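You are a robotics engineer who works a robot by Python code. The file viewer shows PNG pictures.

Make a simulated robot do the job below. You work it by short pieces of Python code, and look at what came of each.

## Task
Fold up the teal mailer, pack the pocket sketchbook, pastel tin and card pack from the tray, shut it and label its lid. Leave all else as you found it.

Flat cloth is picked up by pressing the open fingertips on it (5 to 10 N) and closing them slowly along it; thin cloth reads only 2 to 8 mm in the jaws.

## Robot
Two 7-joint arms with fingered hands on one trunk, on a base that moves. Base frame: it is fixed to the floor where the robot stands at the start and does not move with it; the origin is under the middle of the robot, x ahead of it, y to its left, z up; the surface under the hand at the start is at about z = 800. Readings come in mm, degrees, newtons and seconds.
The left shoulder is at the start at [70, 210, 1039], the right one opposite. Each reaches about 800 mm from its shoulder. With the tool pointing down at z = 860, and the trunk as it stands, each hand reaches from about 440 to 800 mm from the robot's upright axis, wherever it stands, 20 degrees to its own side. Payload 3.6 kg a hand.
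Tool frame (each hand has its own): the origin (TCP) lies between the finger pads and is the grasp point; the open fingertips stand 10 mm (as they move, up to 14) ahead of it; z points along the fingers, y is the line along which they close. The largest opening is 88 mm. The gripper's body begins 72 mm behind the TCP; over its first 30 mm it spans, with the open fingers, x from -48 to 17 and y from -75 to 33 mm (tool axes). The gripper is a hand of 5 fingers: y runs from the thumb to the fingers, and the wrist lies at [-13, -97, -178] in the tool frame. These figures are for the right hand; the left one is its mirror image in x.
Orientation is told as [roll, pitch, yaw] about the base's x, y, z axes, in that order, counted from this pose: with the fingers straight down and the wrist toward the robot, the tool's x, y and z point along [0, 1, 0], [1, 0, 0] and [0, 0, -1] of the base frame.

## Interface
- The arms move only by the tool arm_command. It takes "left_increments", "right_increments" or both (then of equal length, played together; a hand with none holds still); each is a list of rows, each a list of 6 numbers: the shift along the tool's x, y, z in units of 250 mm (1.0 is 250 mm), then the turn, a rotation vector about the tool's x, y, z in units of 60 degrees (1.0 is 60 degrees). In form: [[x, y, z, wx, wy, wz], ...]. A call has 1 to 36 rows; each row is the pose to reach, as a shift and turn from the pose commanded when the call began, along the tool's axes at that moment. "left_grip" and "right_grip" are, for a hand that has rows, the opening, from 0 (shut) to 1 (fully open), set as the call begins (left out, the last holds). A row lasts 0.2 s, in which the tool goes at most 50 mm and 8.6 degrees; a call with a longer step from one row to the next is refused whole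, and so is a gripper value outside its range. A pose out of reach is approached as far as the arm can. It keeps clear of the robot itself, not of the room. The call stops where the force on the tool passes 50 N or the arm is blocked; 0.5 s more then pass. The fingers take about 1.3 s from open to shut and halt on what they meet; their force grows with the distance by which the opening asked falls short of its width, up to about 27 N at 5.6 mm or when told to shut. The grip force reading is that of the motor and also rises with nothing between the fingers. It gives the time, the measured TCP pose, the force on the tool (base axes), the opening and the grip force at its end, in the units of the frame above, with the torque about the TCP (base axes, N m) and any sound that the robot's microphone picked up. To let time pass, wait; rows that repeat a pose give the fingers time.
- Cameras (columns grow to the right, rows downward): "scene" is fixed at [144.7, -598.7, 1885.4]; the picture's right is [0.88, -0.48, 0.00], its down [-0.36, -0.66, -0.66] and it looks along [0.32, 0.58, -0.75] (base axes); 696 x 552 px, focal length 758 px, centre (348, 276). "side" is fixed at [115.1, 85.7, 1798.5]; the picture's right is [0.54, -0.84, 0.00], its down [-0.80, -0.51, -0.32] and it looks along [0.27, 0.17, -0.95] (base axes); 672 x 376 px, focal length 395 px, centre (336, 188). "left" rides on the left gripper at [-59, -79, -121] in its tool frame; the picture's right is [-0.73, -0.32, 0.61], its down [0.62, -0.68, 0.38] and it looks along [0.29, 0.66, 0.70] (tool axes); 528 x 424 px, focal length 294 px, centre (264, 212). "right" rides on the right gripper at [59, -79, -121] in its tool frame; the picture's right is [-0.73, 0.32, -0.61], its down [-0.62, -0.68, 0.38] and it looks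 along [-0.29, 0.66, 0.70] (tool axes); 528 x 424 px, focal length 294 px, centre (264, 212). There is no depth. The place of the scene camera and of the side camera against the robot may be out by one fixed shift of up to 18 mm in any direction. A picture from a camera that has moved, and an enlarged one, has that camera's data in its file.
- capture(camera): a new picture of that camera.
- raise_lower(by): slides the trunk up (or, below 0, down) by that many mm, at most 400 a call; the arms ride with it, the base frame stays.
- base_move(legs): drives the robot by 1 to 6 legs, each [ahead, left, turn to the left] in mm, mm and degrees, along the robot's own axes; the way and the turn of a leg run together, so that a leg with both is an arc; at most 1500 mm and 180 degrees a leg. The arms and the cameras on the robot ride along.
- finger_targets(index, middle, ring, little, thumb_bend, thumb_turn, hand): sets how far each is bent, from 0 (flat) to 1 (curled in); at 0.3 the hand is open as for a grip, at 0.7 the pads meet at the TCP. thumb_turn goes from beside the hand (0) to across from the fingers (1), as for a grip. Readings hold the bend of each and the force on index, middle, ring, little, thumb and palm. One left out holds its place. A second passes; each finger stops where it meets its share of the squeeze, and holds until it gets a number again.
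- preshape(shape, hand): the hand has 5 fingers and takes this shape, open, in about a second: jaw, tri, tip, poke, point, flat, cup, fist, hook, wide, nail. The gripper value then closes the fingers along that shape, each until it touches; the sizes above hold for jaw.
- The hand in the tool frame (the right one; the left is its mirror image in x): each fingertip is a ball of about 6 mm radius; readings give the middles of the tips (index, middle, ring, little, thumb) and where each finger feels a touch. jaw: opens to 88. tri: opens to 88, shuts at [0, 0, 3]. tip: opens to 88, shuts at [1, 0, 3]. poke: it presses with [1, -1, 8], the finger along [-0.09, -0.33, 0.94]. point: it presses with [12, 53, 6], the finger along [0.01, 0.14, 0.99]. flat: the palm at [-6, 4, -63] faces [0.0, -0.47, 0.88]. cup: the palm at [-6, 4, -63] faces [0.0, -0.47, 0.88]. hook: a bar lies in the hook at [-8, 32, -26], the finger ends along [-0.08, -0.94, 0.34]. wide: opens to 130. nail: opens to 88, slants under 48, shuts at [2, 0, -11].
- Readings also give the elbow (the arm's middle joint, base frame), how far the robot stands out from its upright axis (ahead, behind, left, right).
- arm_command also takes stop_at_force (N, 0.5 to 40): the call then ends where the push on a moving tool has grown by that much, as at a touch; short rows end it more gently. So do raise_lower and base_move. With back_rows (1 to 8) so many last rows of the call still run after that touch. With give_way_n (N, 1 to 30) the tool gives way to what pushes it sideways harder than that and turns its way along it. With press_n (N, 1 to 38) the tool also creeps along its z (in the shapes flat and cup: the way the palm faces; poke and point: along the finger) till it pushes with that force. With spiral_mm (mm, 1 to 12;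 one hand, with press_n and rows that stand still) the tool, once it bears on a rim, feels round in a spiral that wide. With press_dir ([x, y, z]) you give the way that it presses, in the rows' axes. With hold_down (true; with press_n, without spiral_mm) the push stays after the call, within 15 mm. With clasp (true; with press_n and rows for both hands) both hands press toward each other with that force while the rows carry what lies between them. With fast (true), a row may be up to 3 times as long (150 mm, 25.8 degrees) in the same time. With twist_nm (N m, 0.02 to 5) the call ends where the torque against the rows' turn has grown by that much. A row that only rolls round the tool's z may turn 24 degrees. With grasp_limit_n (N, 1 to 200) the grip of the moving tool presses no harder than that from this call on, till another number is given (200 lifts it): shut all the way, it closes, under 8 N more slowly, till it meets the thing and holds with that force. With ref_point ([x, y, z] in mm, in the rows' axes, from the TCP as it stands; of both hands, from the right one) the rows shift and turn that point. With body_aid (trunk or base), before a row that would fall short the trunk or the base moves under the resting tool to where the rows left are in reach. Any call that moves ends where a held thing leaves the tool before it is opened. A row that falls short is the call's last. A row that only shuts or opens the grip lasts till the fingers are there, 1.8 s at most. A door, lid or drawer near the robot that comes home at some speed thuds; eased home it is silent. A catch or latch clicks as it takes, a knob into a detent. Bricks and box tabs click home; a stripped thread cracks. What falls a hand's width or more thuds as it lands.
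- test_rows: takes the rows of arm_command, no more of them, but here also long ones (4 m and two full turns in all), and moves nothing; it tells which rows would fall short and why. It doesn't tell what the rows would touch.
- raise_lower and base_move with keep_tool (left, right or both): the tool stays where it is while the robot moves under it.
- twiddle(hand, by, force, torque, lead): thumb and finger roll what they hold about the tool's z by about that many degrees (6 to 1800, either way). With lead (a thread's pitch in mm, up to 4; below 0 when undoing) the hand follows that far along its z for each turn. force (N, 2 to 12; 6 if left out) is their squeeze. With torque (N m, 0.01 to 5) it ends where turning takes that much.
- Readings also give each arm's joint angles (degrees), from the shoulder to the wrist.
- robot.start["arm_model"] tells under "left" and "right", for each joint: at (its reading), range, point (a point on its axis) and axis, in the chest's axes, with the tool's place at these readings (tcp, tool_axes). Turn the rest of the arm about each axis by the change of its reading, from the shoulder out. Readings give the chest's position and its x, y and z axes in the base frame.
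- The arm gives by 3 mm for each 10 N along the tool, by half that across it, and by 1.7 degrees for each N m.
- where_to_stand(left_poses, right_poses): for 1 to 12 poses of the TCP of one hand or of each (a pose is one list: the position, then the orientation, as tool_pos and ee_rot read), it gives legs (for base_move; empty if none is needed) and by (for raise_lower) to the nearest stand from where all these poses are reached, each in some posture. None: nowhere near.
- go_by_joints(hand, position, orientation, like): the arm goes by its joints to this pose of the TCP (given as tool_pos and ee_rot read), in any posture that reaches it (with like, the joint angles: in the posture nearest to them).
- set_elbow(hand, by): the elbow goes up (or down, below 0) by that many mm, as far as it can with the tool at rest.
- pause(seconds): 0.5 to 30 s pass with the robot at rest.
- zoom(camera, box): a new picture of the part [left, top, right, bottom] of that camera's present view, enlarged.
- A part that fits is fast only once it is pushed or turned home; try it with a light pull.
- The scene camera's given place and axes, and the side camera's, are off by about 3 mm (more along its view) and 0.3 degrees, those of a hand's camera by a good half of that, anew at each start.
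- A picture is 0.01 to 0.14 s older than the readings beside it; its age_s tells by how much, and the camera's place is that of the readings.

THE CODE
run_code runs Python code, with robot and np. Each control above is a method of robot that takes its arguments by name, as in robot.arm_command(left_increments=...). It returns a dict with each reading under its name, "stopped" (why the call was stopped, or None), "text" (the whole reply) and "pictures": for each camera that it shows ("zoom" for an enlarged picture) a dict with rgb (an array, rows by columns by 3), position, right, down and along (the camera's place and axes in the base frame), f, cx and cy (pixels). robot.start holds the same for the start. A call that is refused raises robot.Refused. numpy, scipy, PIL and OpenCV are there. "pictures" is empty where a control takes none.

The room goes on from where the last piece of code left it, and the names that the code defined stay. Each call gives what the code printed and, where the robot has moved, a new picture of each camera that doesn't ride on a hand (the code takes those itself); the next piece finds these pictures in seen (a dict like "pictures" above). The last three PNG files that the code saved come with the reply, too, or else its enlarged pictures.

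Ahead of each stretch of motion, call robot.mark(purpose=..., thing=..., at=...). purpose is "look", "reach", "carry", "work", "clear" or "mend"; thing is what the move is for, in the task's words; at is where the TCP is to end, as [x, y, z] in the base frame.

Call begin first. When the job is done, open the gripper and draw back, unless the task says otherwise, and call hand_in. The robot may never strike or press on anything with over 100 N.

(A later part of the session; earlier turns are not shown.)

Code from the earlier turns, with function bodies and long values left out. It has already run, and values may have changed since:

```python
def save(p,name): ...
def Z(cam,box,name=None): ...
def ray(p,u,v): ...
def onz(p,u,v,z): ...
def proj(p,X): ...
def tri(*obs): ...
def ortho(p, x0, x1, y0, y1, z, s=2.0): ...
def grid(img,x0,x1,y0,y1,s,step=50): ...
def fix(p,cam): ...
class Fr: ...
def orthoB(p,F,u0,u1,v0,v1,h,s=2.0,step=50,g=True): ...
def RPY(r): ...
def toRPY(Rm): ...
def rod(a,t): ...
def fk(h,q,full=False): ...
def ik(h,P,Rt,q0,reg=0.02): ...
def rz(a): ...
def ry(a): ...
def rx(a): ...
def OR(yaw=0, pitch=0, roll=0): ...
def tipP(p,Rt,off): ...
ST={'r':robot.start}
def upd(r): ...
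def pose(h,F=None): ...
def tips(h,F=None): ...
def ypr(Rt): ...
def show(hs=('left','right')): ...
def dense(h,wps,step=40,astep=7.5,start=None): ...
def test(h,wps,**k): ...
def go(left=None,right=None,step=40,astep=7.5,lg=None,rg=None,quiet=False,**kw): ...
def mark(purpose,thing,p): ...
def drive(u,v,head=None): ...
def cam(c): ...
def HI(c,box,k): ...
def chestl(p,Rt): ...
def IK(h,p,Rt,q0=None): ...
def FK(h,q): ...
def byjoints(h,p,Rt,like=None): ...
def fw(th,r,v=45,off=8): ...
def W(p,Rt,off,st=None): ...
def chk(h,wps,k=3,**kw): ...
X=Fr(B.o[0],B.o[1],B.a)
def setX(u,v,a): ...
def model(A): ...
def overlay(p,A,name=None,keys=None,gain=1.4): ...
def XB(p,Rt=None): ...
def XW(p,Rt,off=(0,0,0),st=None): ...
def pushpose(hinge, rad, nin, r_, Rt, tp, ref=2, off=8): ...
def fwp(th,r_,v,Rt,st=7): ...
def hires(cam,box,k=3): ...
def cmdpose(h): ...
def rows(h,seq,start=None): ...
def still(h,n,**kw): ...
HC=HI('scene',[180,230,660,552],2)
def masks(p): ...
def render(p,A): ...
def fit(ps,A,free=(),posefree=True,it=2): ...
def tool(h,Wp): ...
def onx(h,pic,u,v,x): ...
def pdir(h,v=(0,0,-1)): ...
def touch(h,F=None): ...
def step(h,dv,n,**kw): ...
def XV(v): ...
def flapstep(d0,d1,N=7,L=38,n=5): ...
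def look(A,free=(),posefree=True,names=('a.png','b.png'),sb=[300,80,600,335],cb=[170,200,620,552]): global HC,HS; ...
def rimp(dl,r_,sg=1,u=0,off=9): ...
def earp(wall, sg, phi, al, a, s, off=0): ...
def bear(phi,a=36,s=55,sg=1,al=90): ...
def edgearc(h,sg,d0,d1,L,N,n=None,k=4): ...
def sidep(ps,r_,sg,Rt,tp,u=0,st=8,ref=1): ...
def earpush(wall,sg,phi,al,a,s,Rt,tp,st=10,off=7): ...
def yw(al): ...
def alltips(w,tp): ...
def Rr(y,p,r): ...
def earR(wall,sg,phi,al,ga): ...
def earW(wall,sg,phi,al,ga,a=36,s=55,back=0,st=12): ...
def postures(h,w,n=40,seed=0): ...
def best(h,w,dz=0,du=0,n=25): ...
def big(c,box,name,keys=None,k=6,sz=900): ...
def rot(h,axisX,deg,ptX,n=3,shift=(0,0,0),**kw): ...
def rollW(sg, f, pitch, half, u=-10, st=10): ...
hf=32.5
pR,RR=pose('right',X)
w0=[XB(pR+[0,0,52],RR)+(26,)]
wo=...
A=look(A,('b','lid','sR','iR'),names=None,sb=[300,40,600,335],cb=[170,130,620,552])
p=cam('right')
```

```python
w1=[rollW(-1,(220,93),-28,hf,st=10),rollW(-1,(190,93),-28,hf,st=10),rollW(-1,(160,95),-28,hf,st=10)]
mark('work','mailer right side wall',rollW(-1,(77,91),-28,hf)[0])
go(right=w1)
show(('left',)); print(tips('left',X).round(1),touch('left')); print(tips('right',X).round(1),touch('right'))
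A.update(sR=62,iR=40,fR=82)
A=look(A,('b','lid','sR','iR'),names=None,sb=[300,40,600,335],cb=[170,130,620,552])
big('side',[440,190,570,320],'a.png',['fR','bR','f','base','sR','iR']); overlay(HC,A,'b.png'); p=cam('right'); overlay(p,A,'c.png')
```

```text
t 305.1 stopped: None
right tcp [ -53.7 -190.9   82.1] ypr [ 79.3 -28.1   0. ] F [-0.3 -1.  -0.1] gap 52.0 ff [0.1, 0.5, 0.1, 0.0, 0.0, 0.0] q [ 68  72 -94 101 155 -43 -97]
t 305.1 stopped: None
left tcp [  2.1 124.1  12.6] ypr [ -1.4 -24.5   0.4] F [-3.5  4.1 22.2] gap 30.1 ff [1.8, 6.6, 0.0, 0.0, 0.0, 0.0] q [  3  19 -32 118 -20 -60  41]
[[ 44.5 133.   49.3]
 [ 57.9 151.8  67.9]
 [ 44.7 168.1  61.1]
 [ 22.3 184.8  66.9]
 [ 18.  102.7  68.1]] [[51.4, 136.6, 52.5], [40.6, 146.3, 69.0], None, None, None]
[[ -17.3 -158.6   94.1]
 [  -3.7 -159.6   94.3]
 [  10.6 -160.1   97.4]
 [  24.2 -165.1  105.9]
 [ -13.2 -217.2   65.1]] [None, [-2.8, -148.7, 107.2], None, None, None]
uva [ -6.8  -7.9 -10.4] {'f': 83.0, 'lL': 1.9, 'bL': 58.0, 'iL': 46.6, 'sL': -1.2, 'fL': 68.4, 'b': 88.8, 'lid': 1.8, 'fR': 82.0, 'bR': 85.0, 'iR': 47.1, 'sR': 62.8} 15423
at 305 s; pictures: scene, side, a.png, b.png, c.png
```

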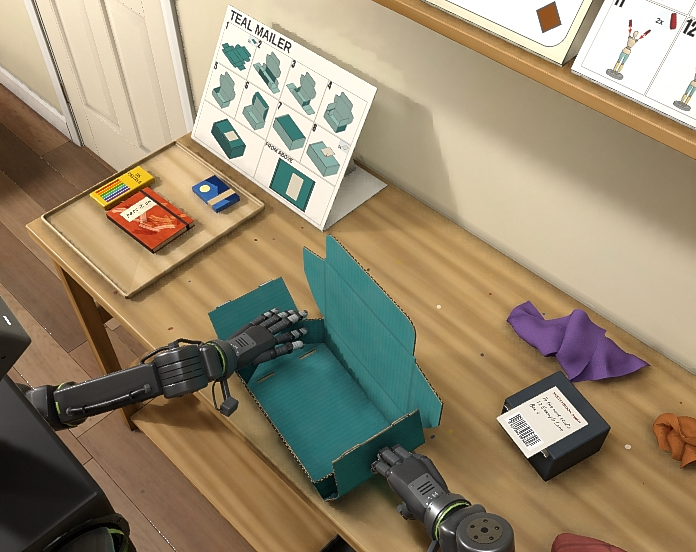

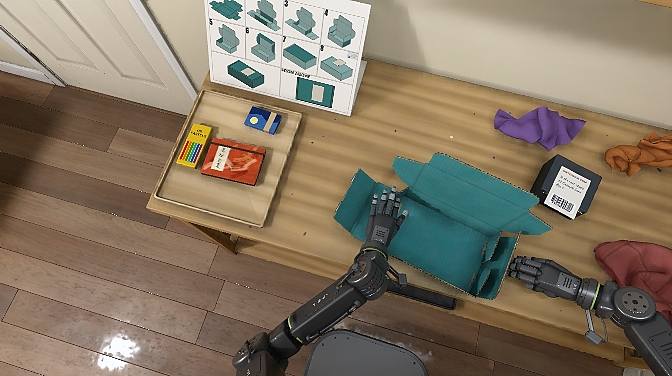

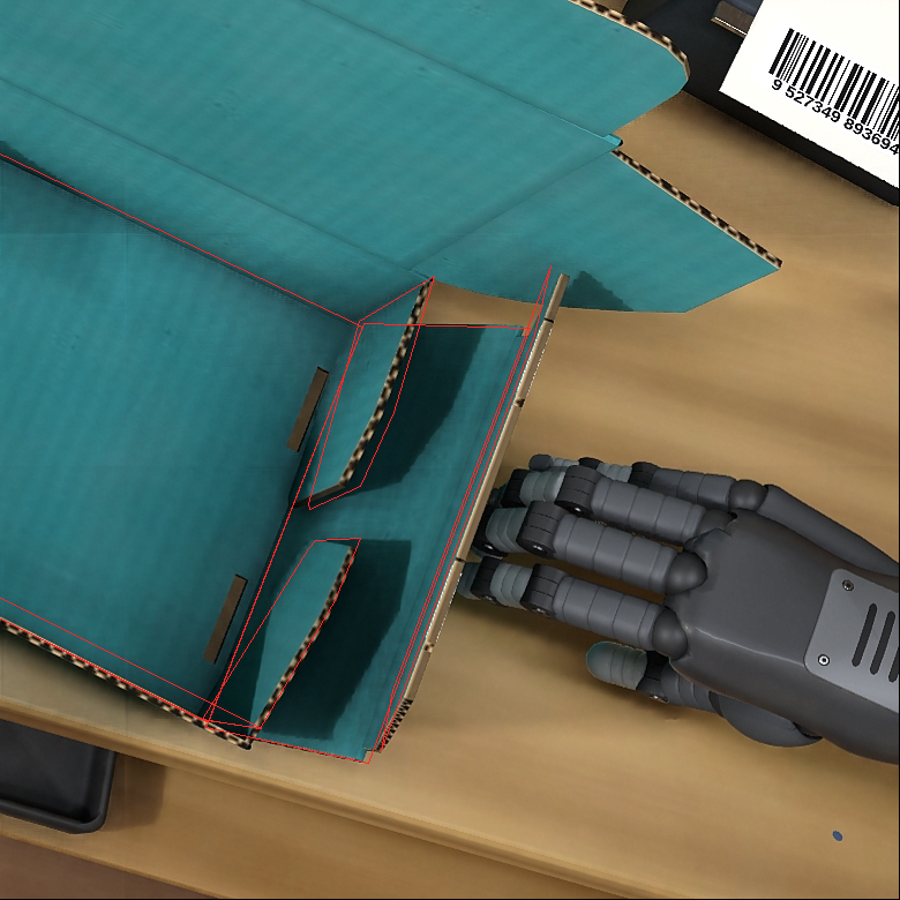

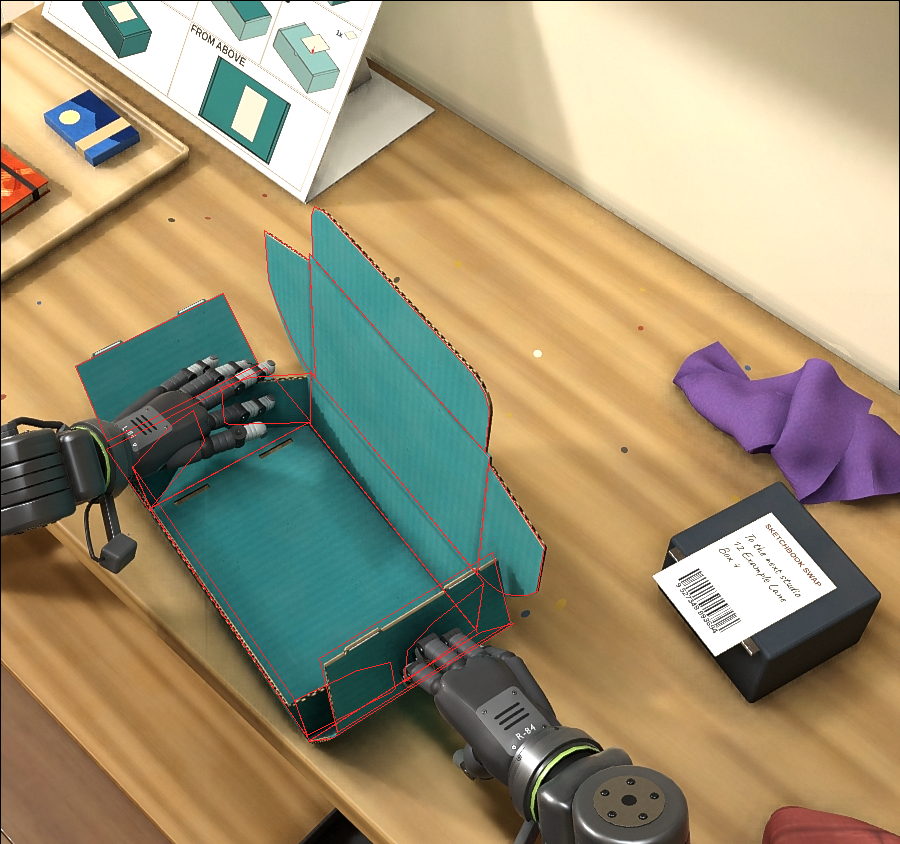

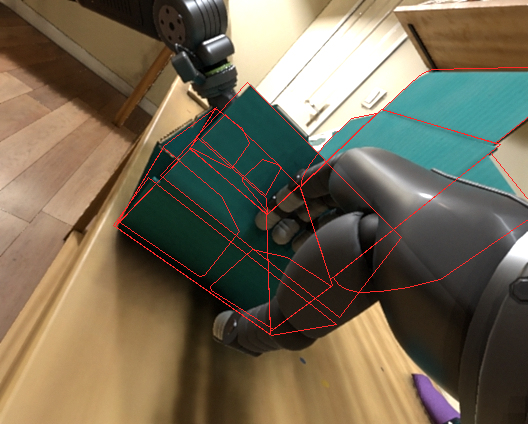

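```python
w2=[rollW(-1,(130,96),-32,hf,st=10),rollW(-1,(102,96),-34,hf,st=9),rollW(-1,(84,95),-34,hf,st=7)]
go(right=w2)
show(('left',)); print(tips('left',X).round(1),touch('left')); print(tips('right',X).round(1),touch('right'))
A.update(sR=85,iR=75,fR=90,bR=90)
A=look(A,('b','lid','sR','iR'),names=None,sb=[300,40,600,335],cb=[170,130,620,552])
big('side',[440,190,570,320],'a.png',['fR','bR','f','base','sR','iR']); big('scene',[280,380,460,552],'b.png',['fR','bR','f','base','sR','iR'],k=4); p=cam('right'); save(p,'c.png')
```

```text
t 307.6 stopped: None
right tcp [ -36.3 -118.6   79.4] ypr [ 80.  -34.   -0.1] F [-0.3 -1.4  2.7] gap 52.7 ff [0.0, 2.7, 0.0, 0.1, 0.0, 0.1] q [ 50  62 -72 100 145 -40 -90]
t 307.6 stopped: None
left tcp [  1.9 124.1  12.6] ypr [ -1.3 -24.5   0.4] F [-3.9  3.7 23.2] gap 30.1 ff [1.6, 6.7, 0.1, 0.1, 0.0, 0.1] q [  3  18 -32 118 -20 -60  42]
[[ 44.1 133.3  49.3]
 [ 58.1 152.5  67. ]
 [ 44.2 168.4  61.1]
 [ 21.8 185.   66.9]
 [ 17.6 102.9  68.1]] [[50.2, 136.6, 52.0], [39.3, 147.1, 69.5], None, None, None]
[[ -13.6  -85.8   94.7]
 [  -0.3  -84.5   96.2]
 [  13.9  -87.2   97.6]
 [  26.8  -90.9  107. ]
 [  -9.3 -140.9   59.6]] [None, [-0.3, -80.5, 90.2], None, None, None]
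uva [ -7.   -7.8 -10.5] {'f': 83.0, 'lL': 1.9, 'bL': 58.0, 'iL': 46.6, 'sL': -1.2, 'fL': 68.4, 'b': 89.0, 'lid': 1.8, 'fR': 90.0, 'bR': 90.0, 'iR': 74.9, 'sR': 90.4} 14658
at 308 s; pictures: scene, side, a.png, b.png, c.png
```

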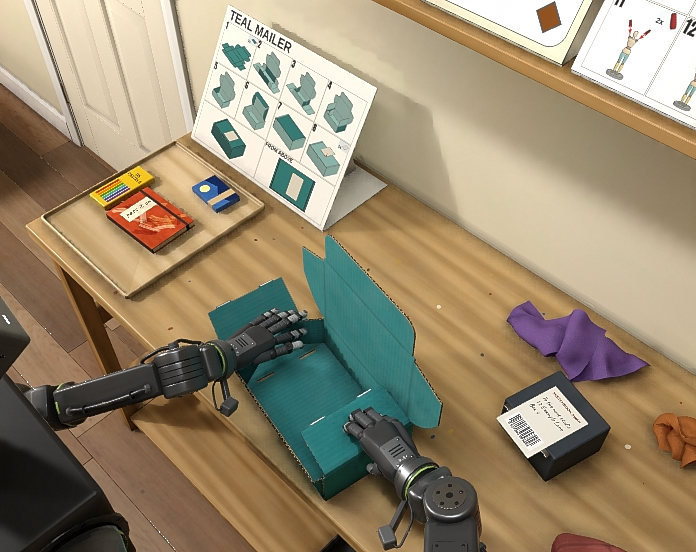

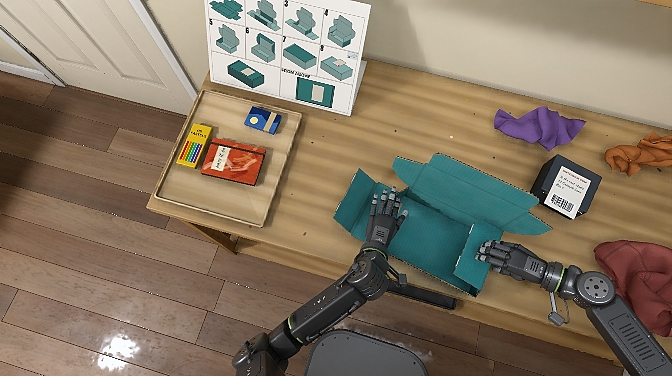

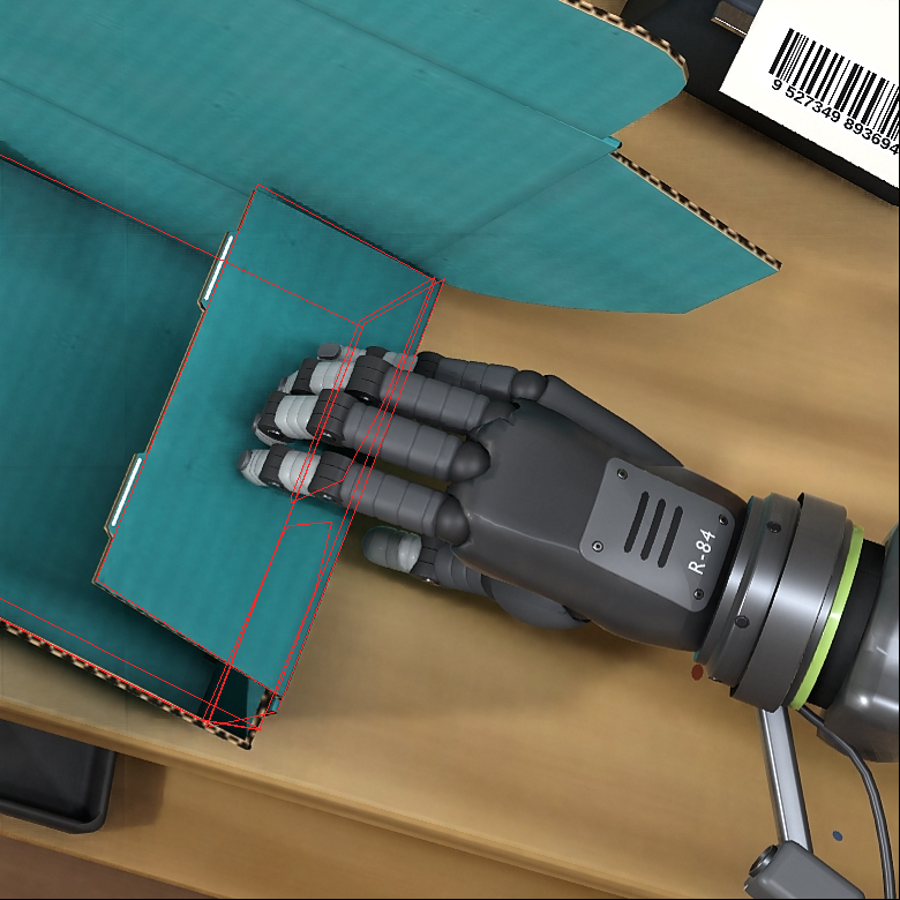

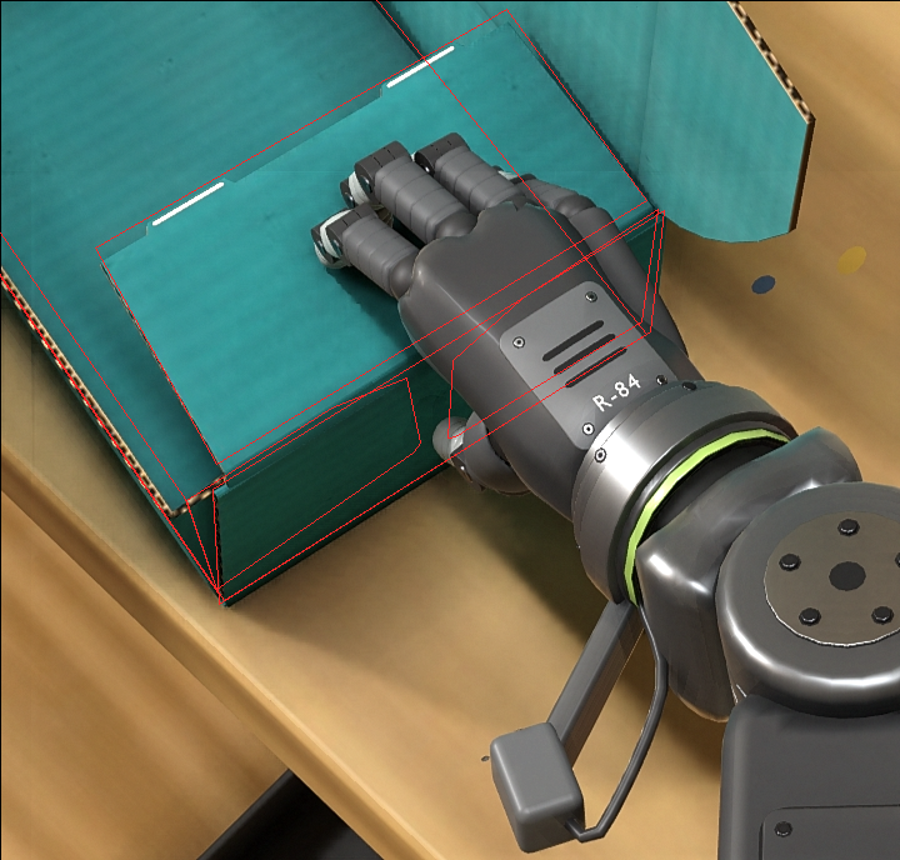

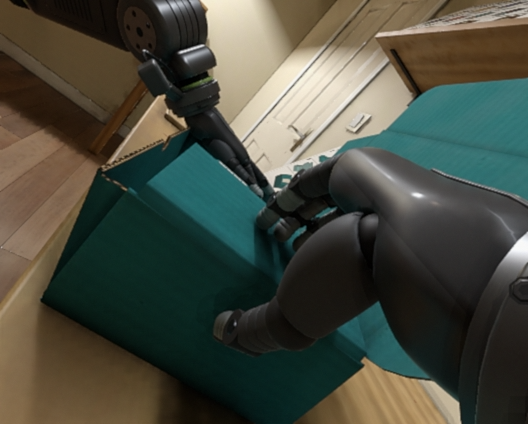

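```python
def thW(sg,T,th,half,u=-10,st=7):
    return XW([u,sg*T[0],T[1]],OR(-90*sg,-th),(0,-half,2.5),st=st)
go(right=[thW(-1,(135,58),24,hf),thW(-1,(134,54),8,hf)],astep=5)
print(tips('right',X).round(1),touch('right'))
go(right=[thW(-1,(135,52),6,25.8,st=12),thW(-1,(134.5,46),0,25.8,st=4)],rg=0.45)
print(tips('right',X).round(1),touch('right'))
show(('left',)); print(touch('left'))
A.update(sR=90,iR=140)
big('side',[440,190,570,320],'a.png',['fR','bR','f','base','sR','iR']); big('scene',[280,380,460,552],'b.png',['f','base','sR','iR'],k=4); p=cam('left'); overlay(p,A,'c.png',['f','base','sR','iR'])
```

```text
t 309.6 stopped: None
right tcp [ -35.8 -105.8   62.4] ypr [79.3 -8.3 -0. ] F [-0.6  0.3  4.8] gap 51.7 ff [0.1, 3.8, 0.0, 0.0, 0.0, 0.1] q [ 73  56 -93 106 107 -39 -45]
[[ -14.9  -69.2   63.9]
 [  -1.   -69.4   64. ]
 [  12.6  -69.5   67.1]
 [  25.5  -69.    77.2]
 [ -11.3 -134.2   56.1]] [None, [0.3, -68.7, 57.1], None, None, None]
t 311.1 stopped: None
right tcp [ -34.7 -108.6   61.2] ypr [79.7 -1.6 -0.5] F [-1.6  4.  27. ] gap 46.7 ff [11.5, 10.9, 5.0, 0.0, 1.6, 0.0] q [ 76  54 -96 106 100 -43 -37]
[[ -13.5  -71.8   58.9]
 [   0.2  -68.7   60.8]
 [  14.1  -73.8   61.9]
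 [  26.1  -76.6   71.9]
 [  -9.4 -128.7   57.7]] [[-16.3, -69.2, 54.1], [-0.4, -69.6, 53.7], [17.1, -74.1, 56.3], None, [-8.4, -122.7, 57.9]]
t 311.1 stopped: None
left tcp [  2.5 124.5  12.6] ypr [ -1.1 -24.3   0.6] F [ 2.3 -0.6 22. ] gap 30.1 ff [4.0, 7.6, 0.1, 0.0, 0.0, 0.0] q [  4  18 -32 117 -20 -60  41]
[[50.2, 137.1, 52.3], [40.2, 147.4, 69.1], None, None, None]
at 311 s; pictures: scene, side, a.png, b.png, c.png
```

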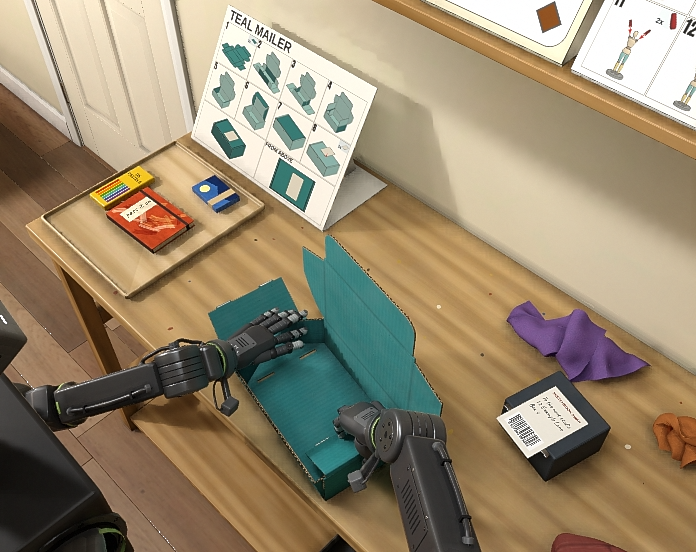

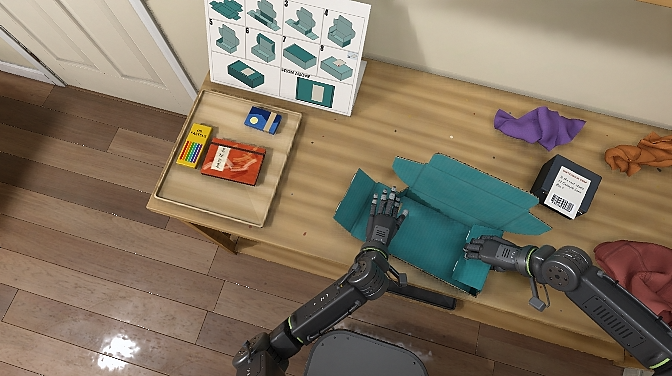

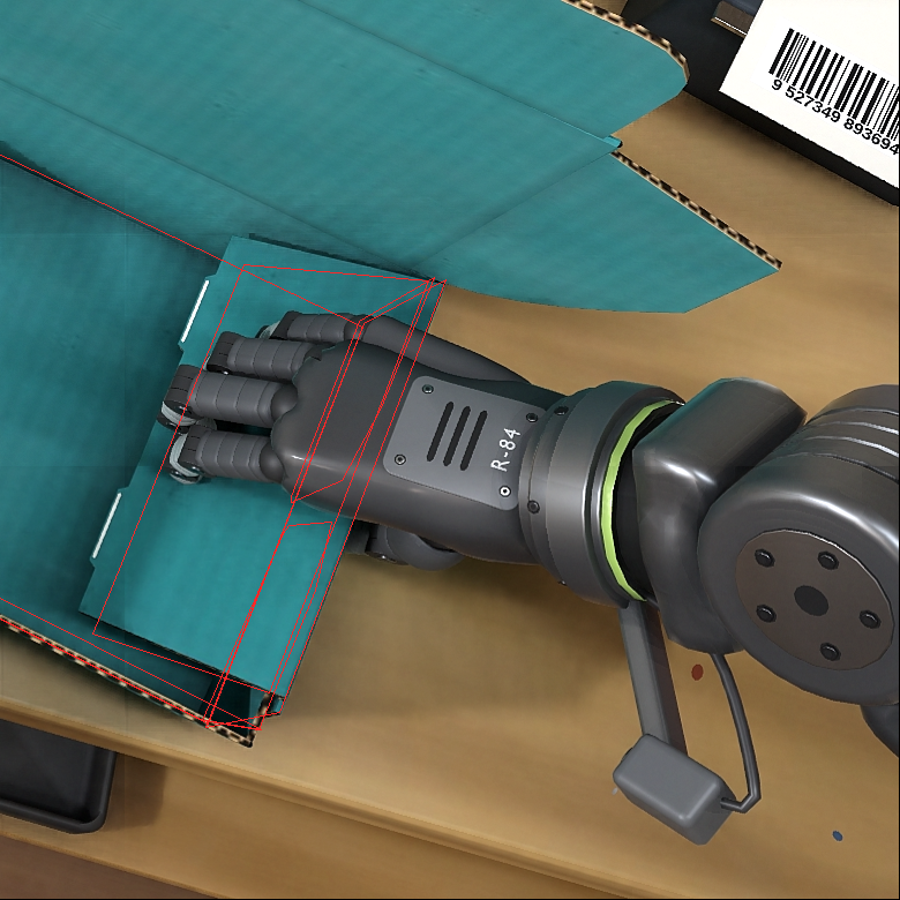

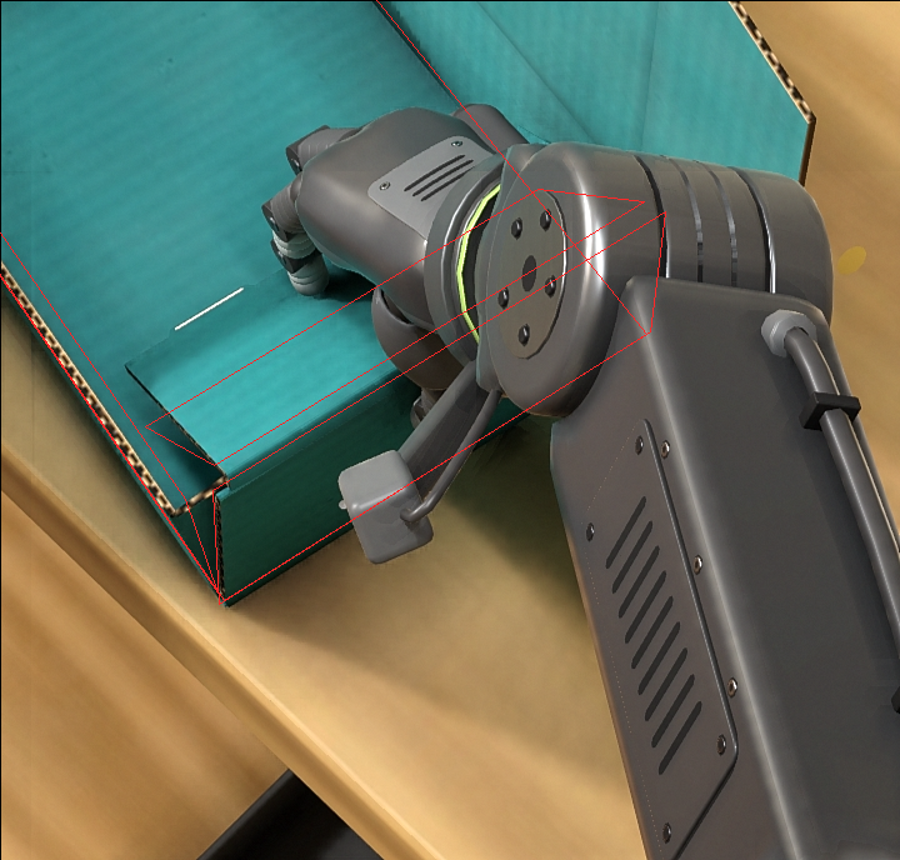

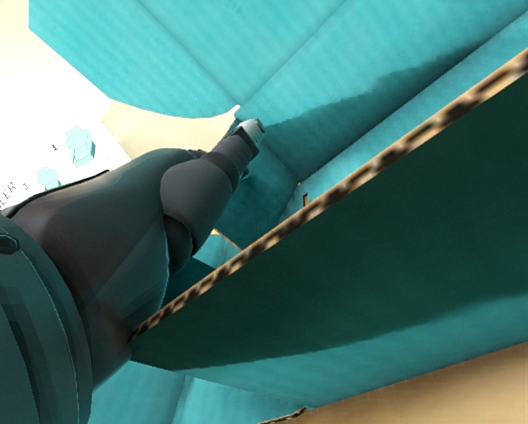

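```python
mark('mend','mailer right inner wall',pose('right')[0])
step('right',XV([0,-3,16]),3)
print(tips('right',X).round(1),touch('right')); show(('left',))
big('scene',[295,440,355,505],'a.png',k=6); big('side',[462,262,502,302],'b.png',k=6); Z('right',[0,60,260,300],'c.png')
```

```text
t 312.6 stopped: stopped in row 3 (right hand): the held thing left the tool; the commanded pose is now the measured one
right tcp [ -36.2 -113.4   67.5] ypr [79.5 -0.3 -0.2] F [0.2 3.5 3.3] gap 41.1 ff [4.2, 3.8, 0.0, 0.1, 4.1, 0.1] q [ 78  54 -95 107  99 -45 -36]
[[ -14.4  -79.4   65.2]
 [   0.1  -77.2   64.5]
 [  13.4  -81.6   67.7]
 [  25.9  -85.1   77.7]
 [  -9.7 -130.    65.5]] [[-16.7, -80.5, 58.6], [-1.2, -78.2, 57.6], None, None, [-10.2, -123.9, 65.4]]
t 312.6 stopped: stopped in row 3 (right hand): the held thing left the tool; the commanded pose is now the measured one
left tcp [  2.6 124.2  12.6] ypr [ -1.1 -24.4   0.5] F [-2.6  1.4 23.4] gap 30.0 ff [4.0, 7.1, 0.0, 0.0, 0.0, 0.0] q [  3  18 -32 117 -20 -60  41]
at 313 s; pictures: scene, side, a.png, b.png, c.png
```

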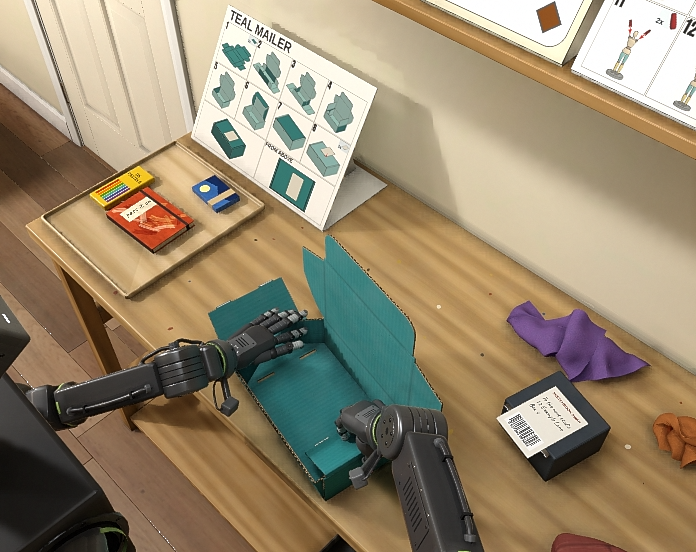

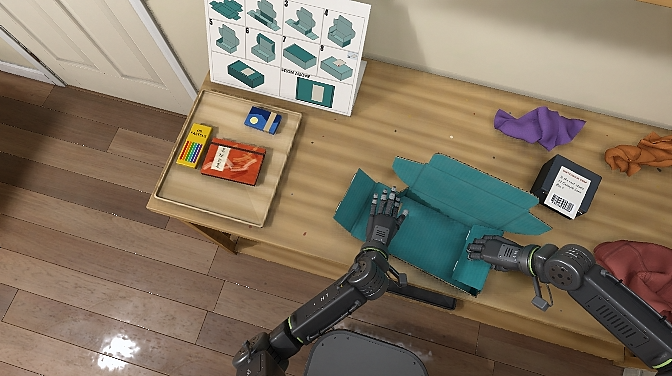

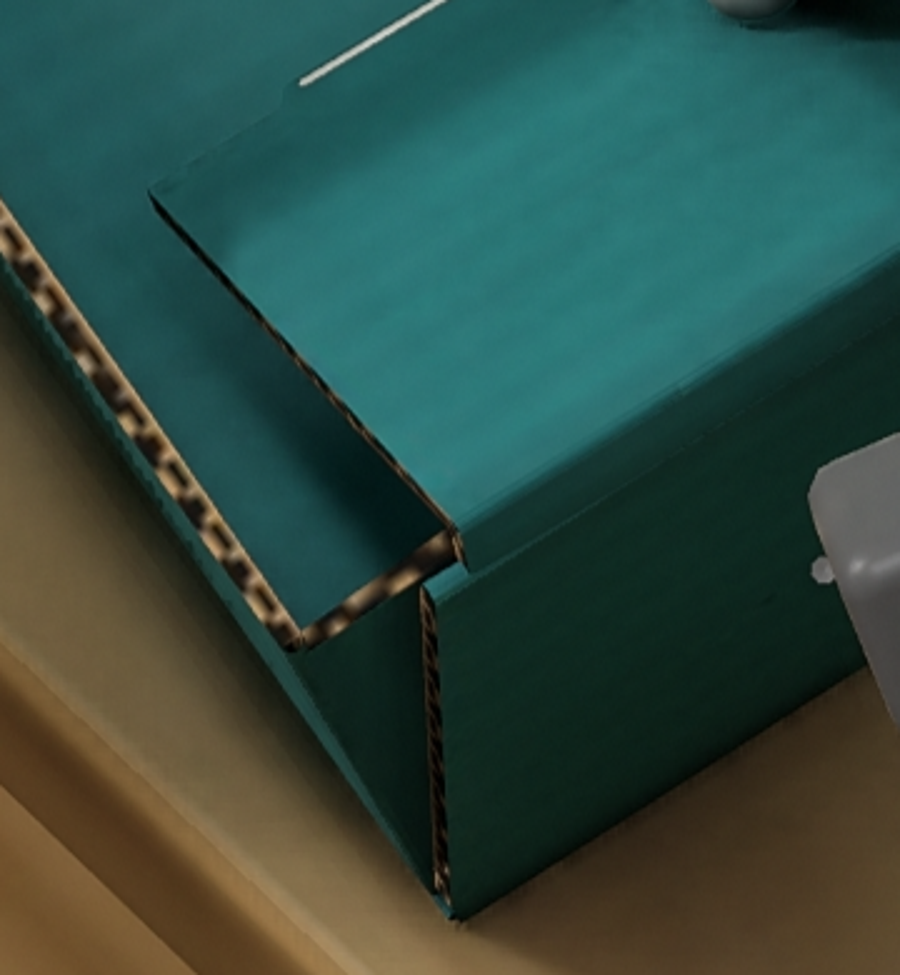

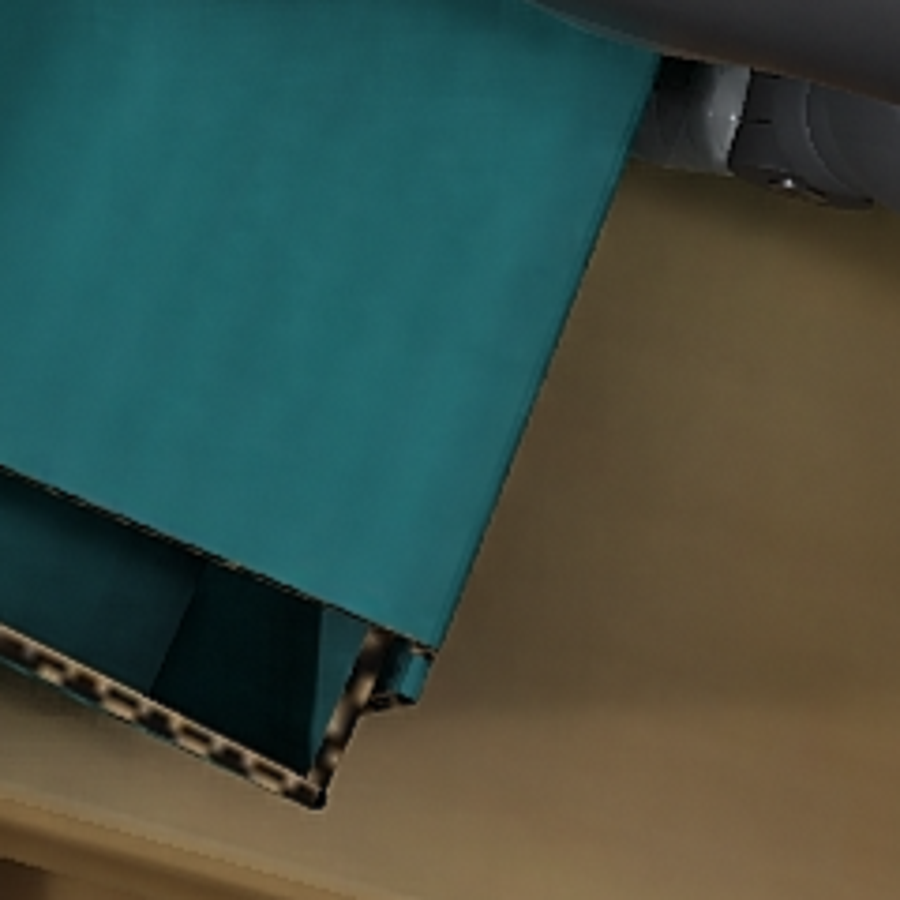

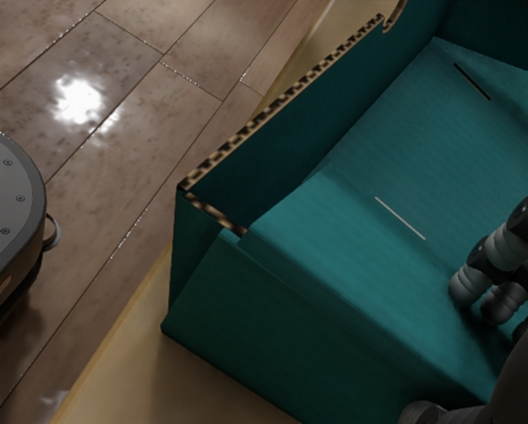

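```python
pc=HI('scene',[295,440,355,505],6); ps=HI('side',[462,262,502,302],6)
kc=pc['rgb'].shape[1]/900; ks=ps['rgb'].shape[1]/900
for nm,a,b in [('wall corner top',(300,645),(318,798)),('outer wall top front (outer)',(440,603),(412,700)),('hinge2 front',(455,527),(432,648)),('ear at rim',(443,542),(378,635))]:
    p,e=tri((pc,a[0]*kc,a[1]*kc),(ps,b[0]*ks,b[1]*ks)); print(nm,X.l(p).round(1),np.round(e,1))
print(X.l(onz(pc,455*kc,917*kc,800)).round(1))
```

```text
wall corner top [ -92.9 -121.    70.6] [0.4 0.4]
outer wall top front (outer) [ -79.9 -125.6   72.3] [0.4 0.4]
hinge2 front [ -76.2 -123.3   80.5] [0.2 0.2]
ear at rim [ -75.8 -120.3   72.1] [0. 0.]
[ -78.9 -124.4    0. ]
at 313 s; pictures: 1219_zoom.png, 1221_zoom.png
```

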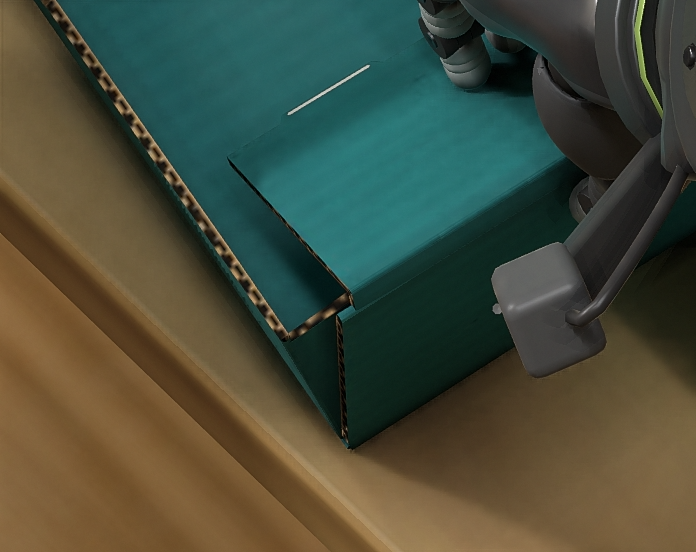

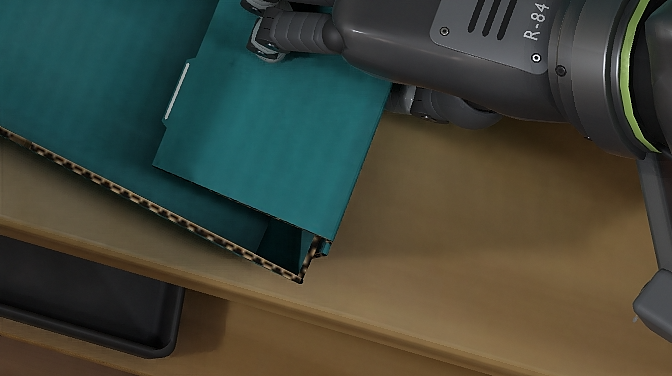

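```python
mark('mend','mailer front wall',pose('left')[0]+XV([9,0,0]))
step('left',XV([9,0,0]),6,press_n=30,press_dir=pdir('left'),hold_down=True)
print(tips('left',X).round(1),touch('left')); show(('right',))
A.update(f=87,iR=125)
A=look(A,('b','lid','iR'),names=None,sb=[300,40,600,335],cb=[170,130,620,552])
big('side',[350,170,520,310],'a.png',['bL','f','base','iR'],k=4,sz=1100); big('scene',[295,440,355,505],'b.png',k=6); Z('right',[0,60,260,300],'c.png')
```

```text
t 314.4 stopped: stopped in row 6 (right hand): the held thing left the tool; the commanded pose is now the measured one
left tcp [ 11.4 121.2  14.8] ypr [ -1.2 -24.7   0.4] F [-1.3 -0.9  5.7] gap 30.6 ff [4.9, 6.7, 0.0, 0.1, 0.0, 0.1] q [  4  18 -32 117 -20 -60  41]
[[ 53.3 132.5  49.7]
 [ 67.1 152.1  69.4]
 [ 53.9 167.3  63.6]
 [ 31.5 183.9  69.3]
 [ 27.4 101.8  70.4]] [[59.0, 136.2, 53.4], [50.6, 148.0, 70.5], None, None, None]
t 314.4 stopped: stopped in row 6 (right hand): the held thing left the tool; the commanded pose is now the measured one
right tcp [ -33.8 -114.1   66.2] ypr [79.6 -0.2  0. ] F [-0.4  1.2  2.3] gap 39.2 ff [0.2, 1.9, 0.0, 0.1, 0.0, 0.0] q [ 78  54 -95 107  99 -45 -35]
uva [ -5.3  -9.2 -11. ] {'f': 87.0, 'lL': 1.9, 'bL': 58.0, 'iL': 46.6, 'sL': -1.2, 'fL': 68.4, 'b': 87.9, 'lid': -0.6, 'fR': 90.0, 'bR': 90.0, 'iR': 133.9, 'sR': 90.0} 15837
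at 314 s; pictures: scene, side, a.png, b.png, c.png
```

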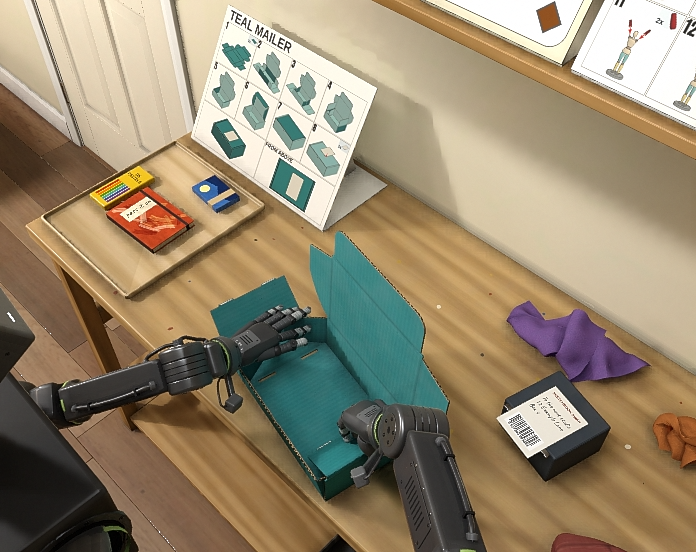

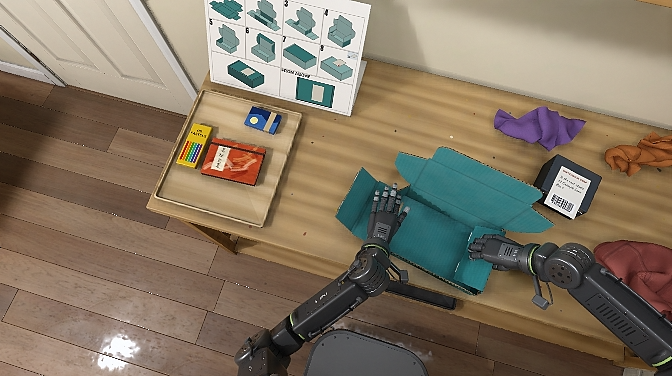

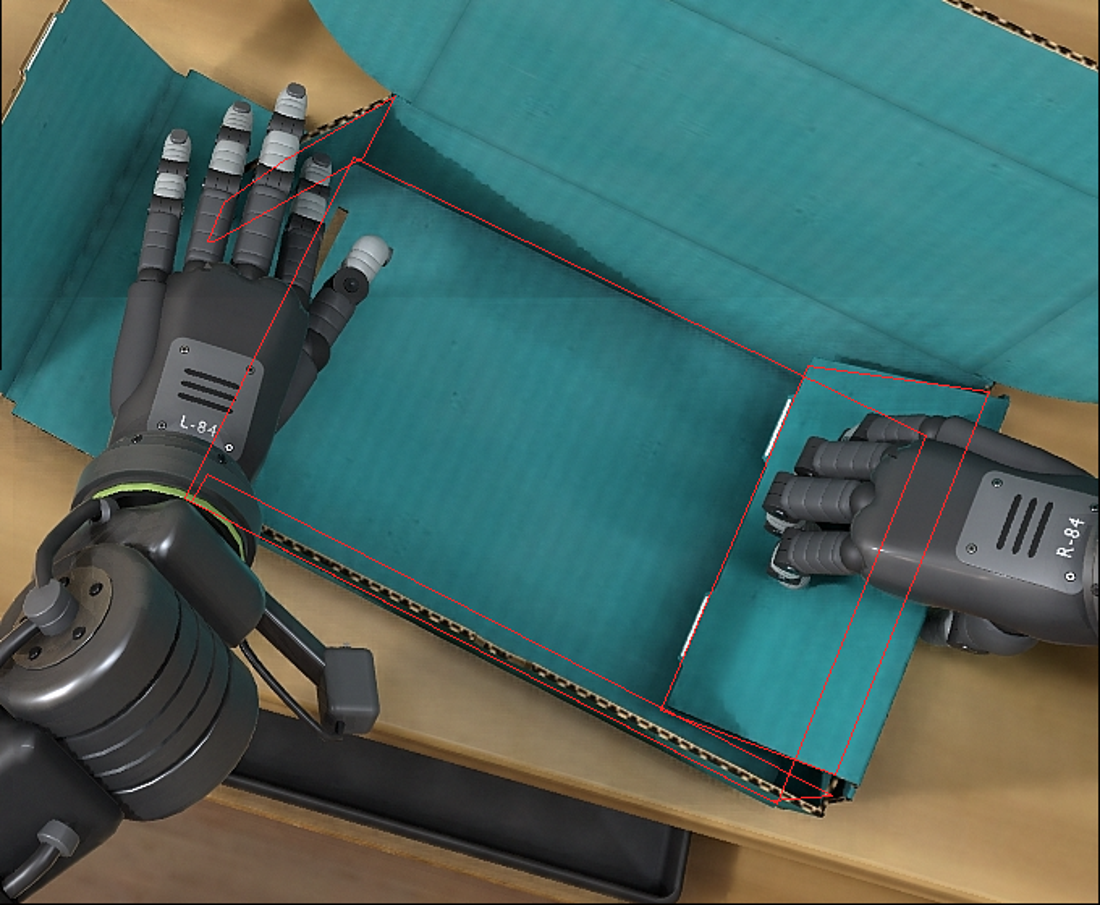

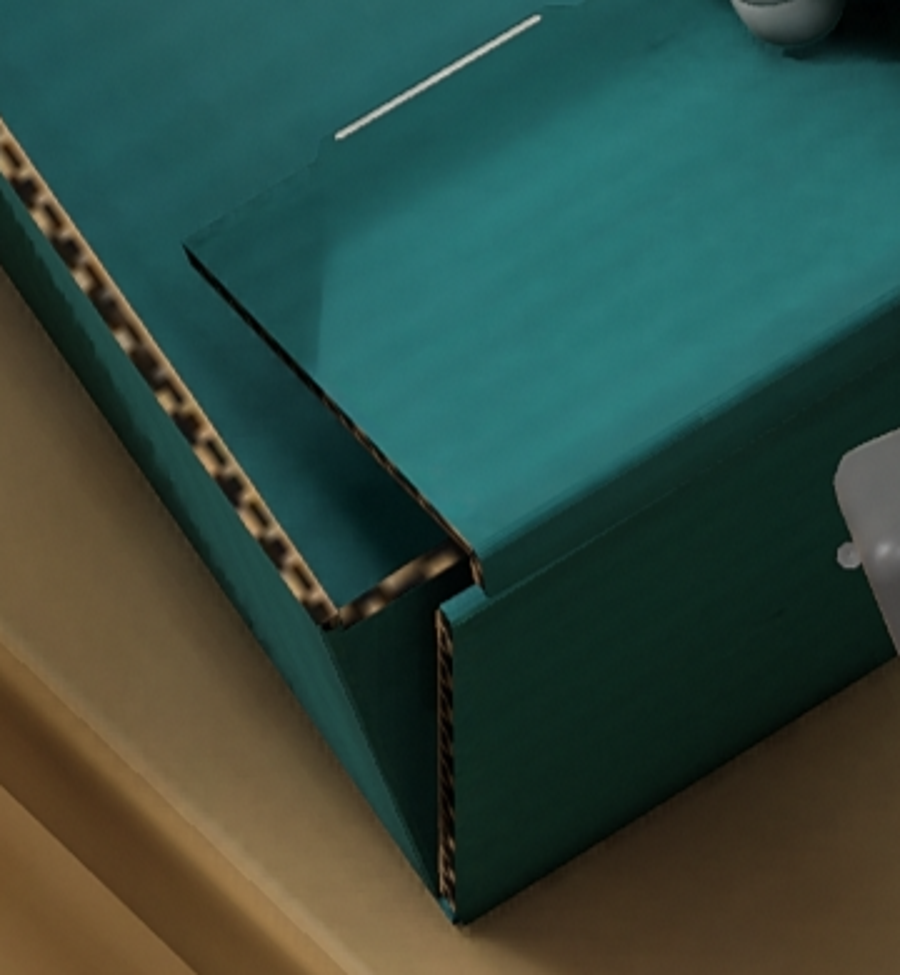

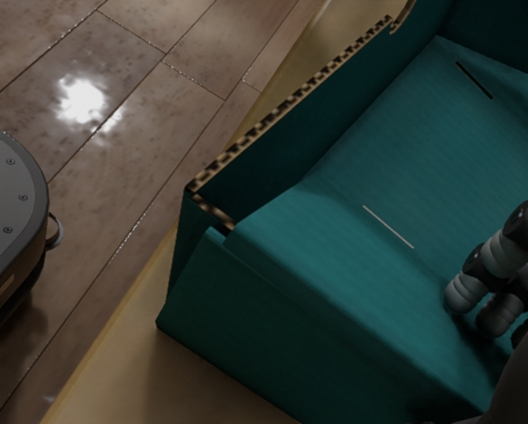

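```python
still('left',2,press_n=28,press_dir=pdir('left'))
step('left',XV([5,0,0]),4,press_n=30,press_dir=pdir('left'),hold_down=True)
print(tips('left',X).round(1),touch('left')); show(('right',))
A=look(A,('b','lid','iR','sR'),names=None,sb=[300,40,600,335],cb=[170,130,620,552])
big('side',[350,170,520,310],'a.png',['bL','f','base','iR','b'],k=4,sz=1100); big('scene',[295,440,355,505],'b.png',k=6); Z('right',[0,60,260,300],'c.png')
```

```text
t 315.5 stopped: None
left tcp [  9.6 121.7  13.5] ypr [ -1.4 -24.3   0.4] F [ 0.7  0.3 24.3] gap 30.4 ff [5.3, 8.1, 0.0, 0.1, 0.0, 0.0] q [  4  18 -32 116 -19 -60  41]
t 317.0 stopped: None
left tcp [ 10.7 122.1  12.3] ypr [ -1.4 -23.6   0.1] F [-5.1  2.4 30. ] gap 30.4 ff [5.2, 6.4, 0.2, 0.0, 0.1, 0.0] q [  5  18 -32 116 -18 -60  40]
[[ 50.2 135.   49.2]
 [ 65.1 153.4  71.3]
 [ 50.5 169.6  59.7]
 [ 28.1 186.1  65.7]
 [ 24.4 103.9  67.5]] [[56.5, 139.0, 52.1], [48.3, 149.6, 71.3], None, None, None]
t 317.0 stopped: None
right tcp [ -38.2 -113.6   67.9] ypr [79.5 -0.1 -0.2] F [-0.1 -0.2  2.1] gap 38.4 ff [0.1, 1.8, 0.1, 0.0, 0.0, 0.0] q [ 78  54 -95 107  99 -45 -36]
uva [ -4.8  -9.1 -11.1] {'f': 87.0, 'lL': 1.9, 'bL': 58.0, 'iL': 46.6, 'sL': -1.2, 'fL': 68.4, 'b': 85.6, 'lid': -0.7, 'fR': 90.0, 'bR': 90.0, 'iR': 139.8, 'sR': 85.7} 16982
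at 317 s; pictures: scene, side, a.png, b.png, c.png
```

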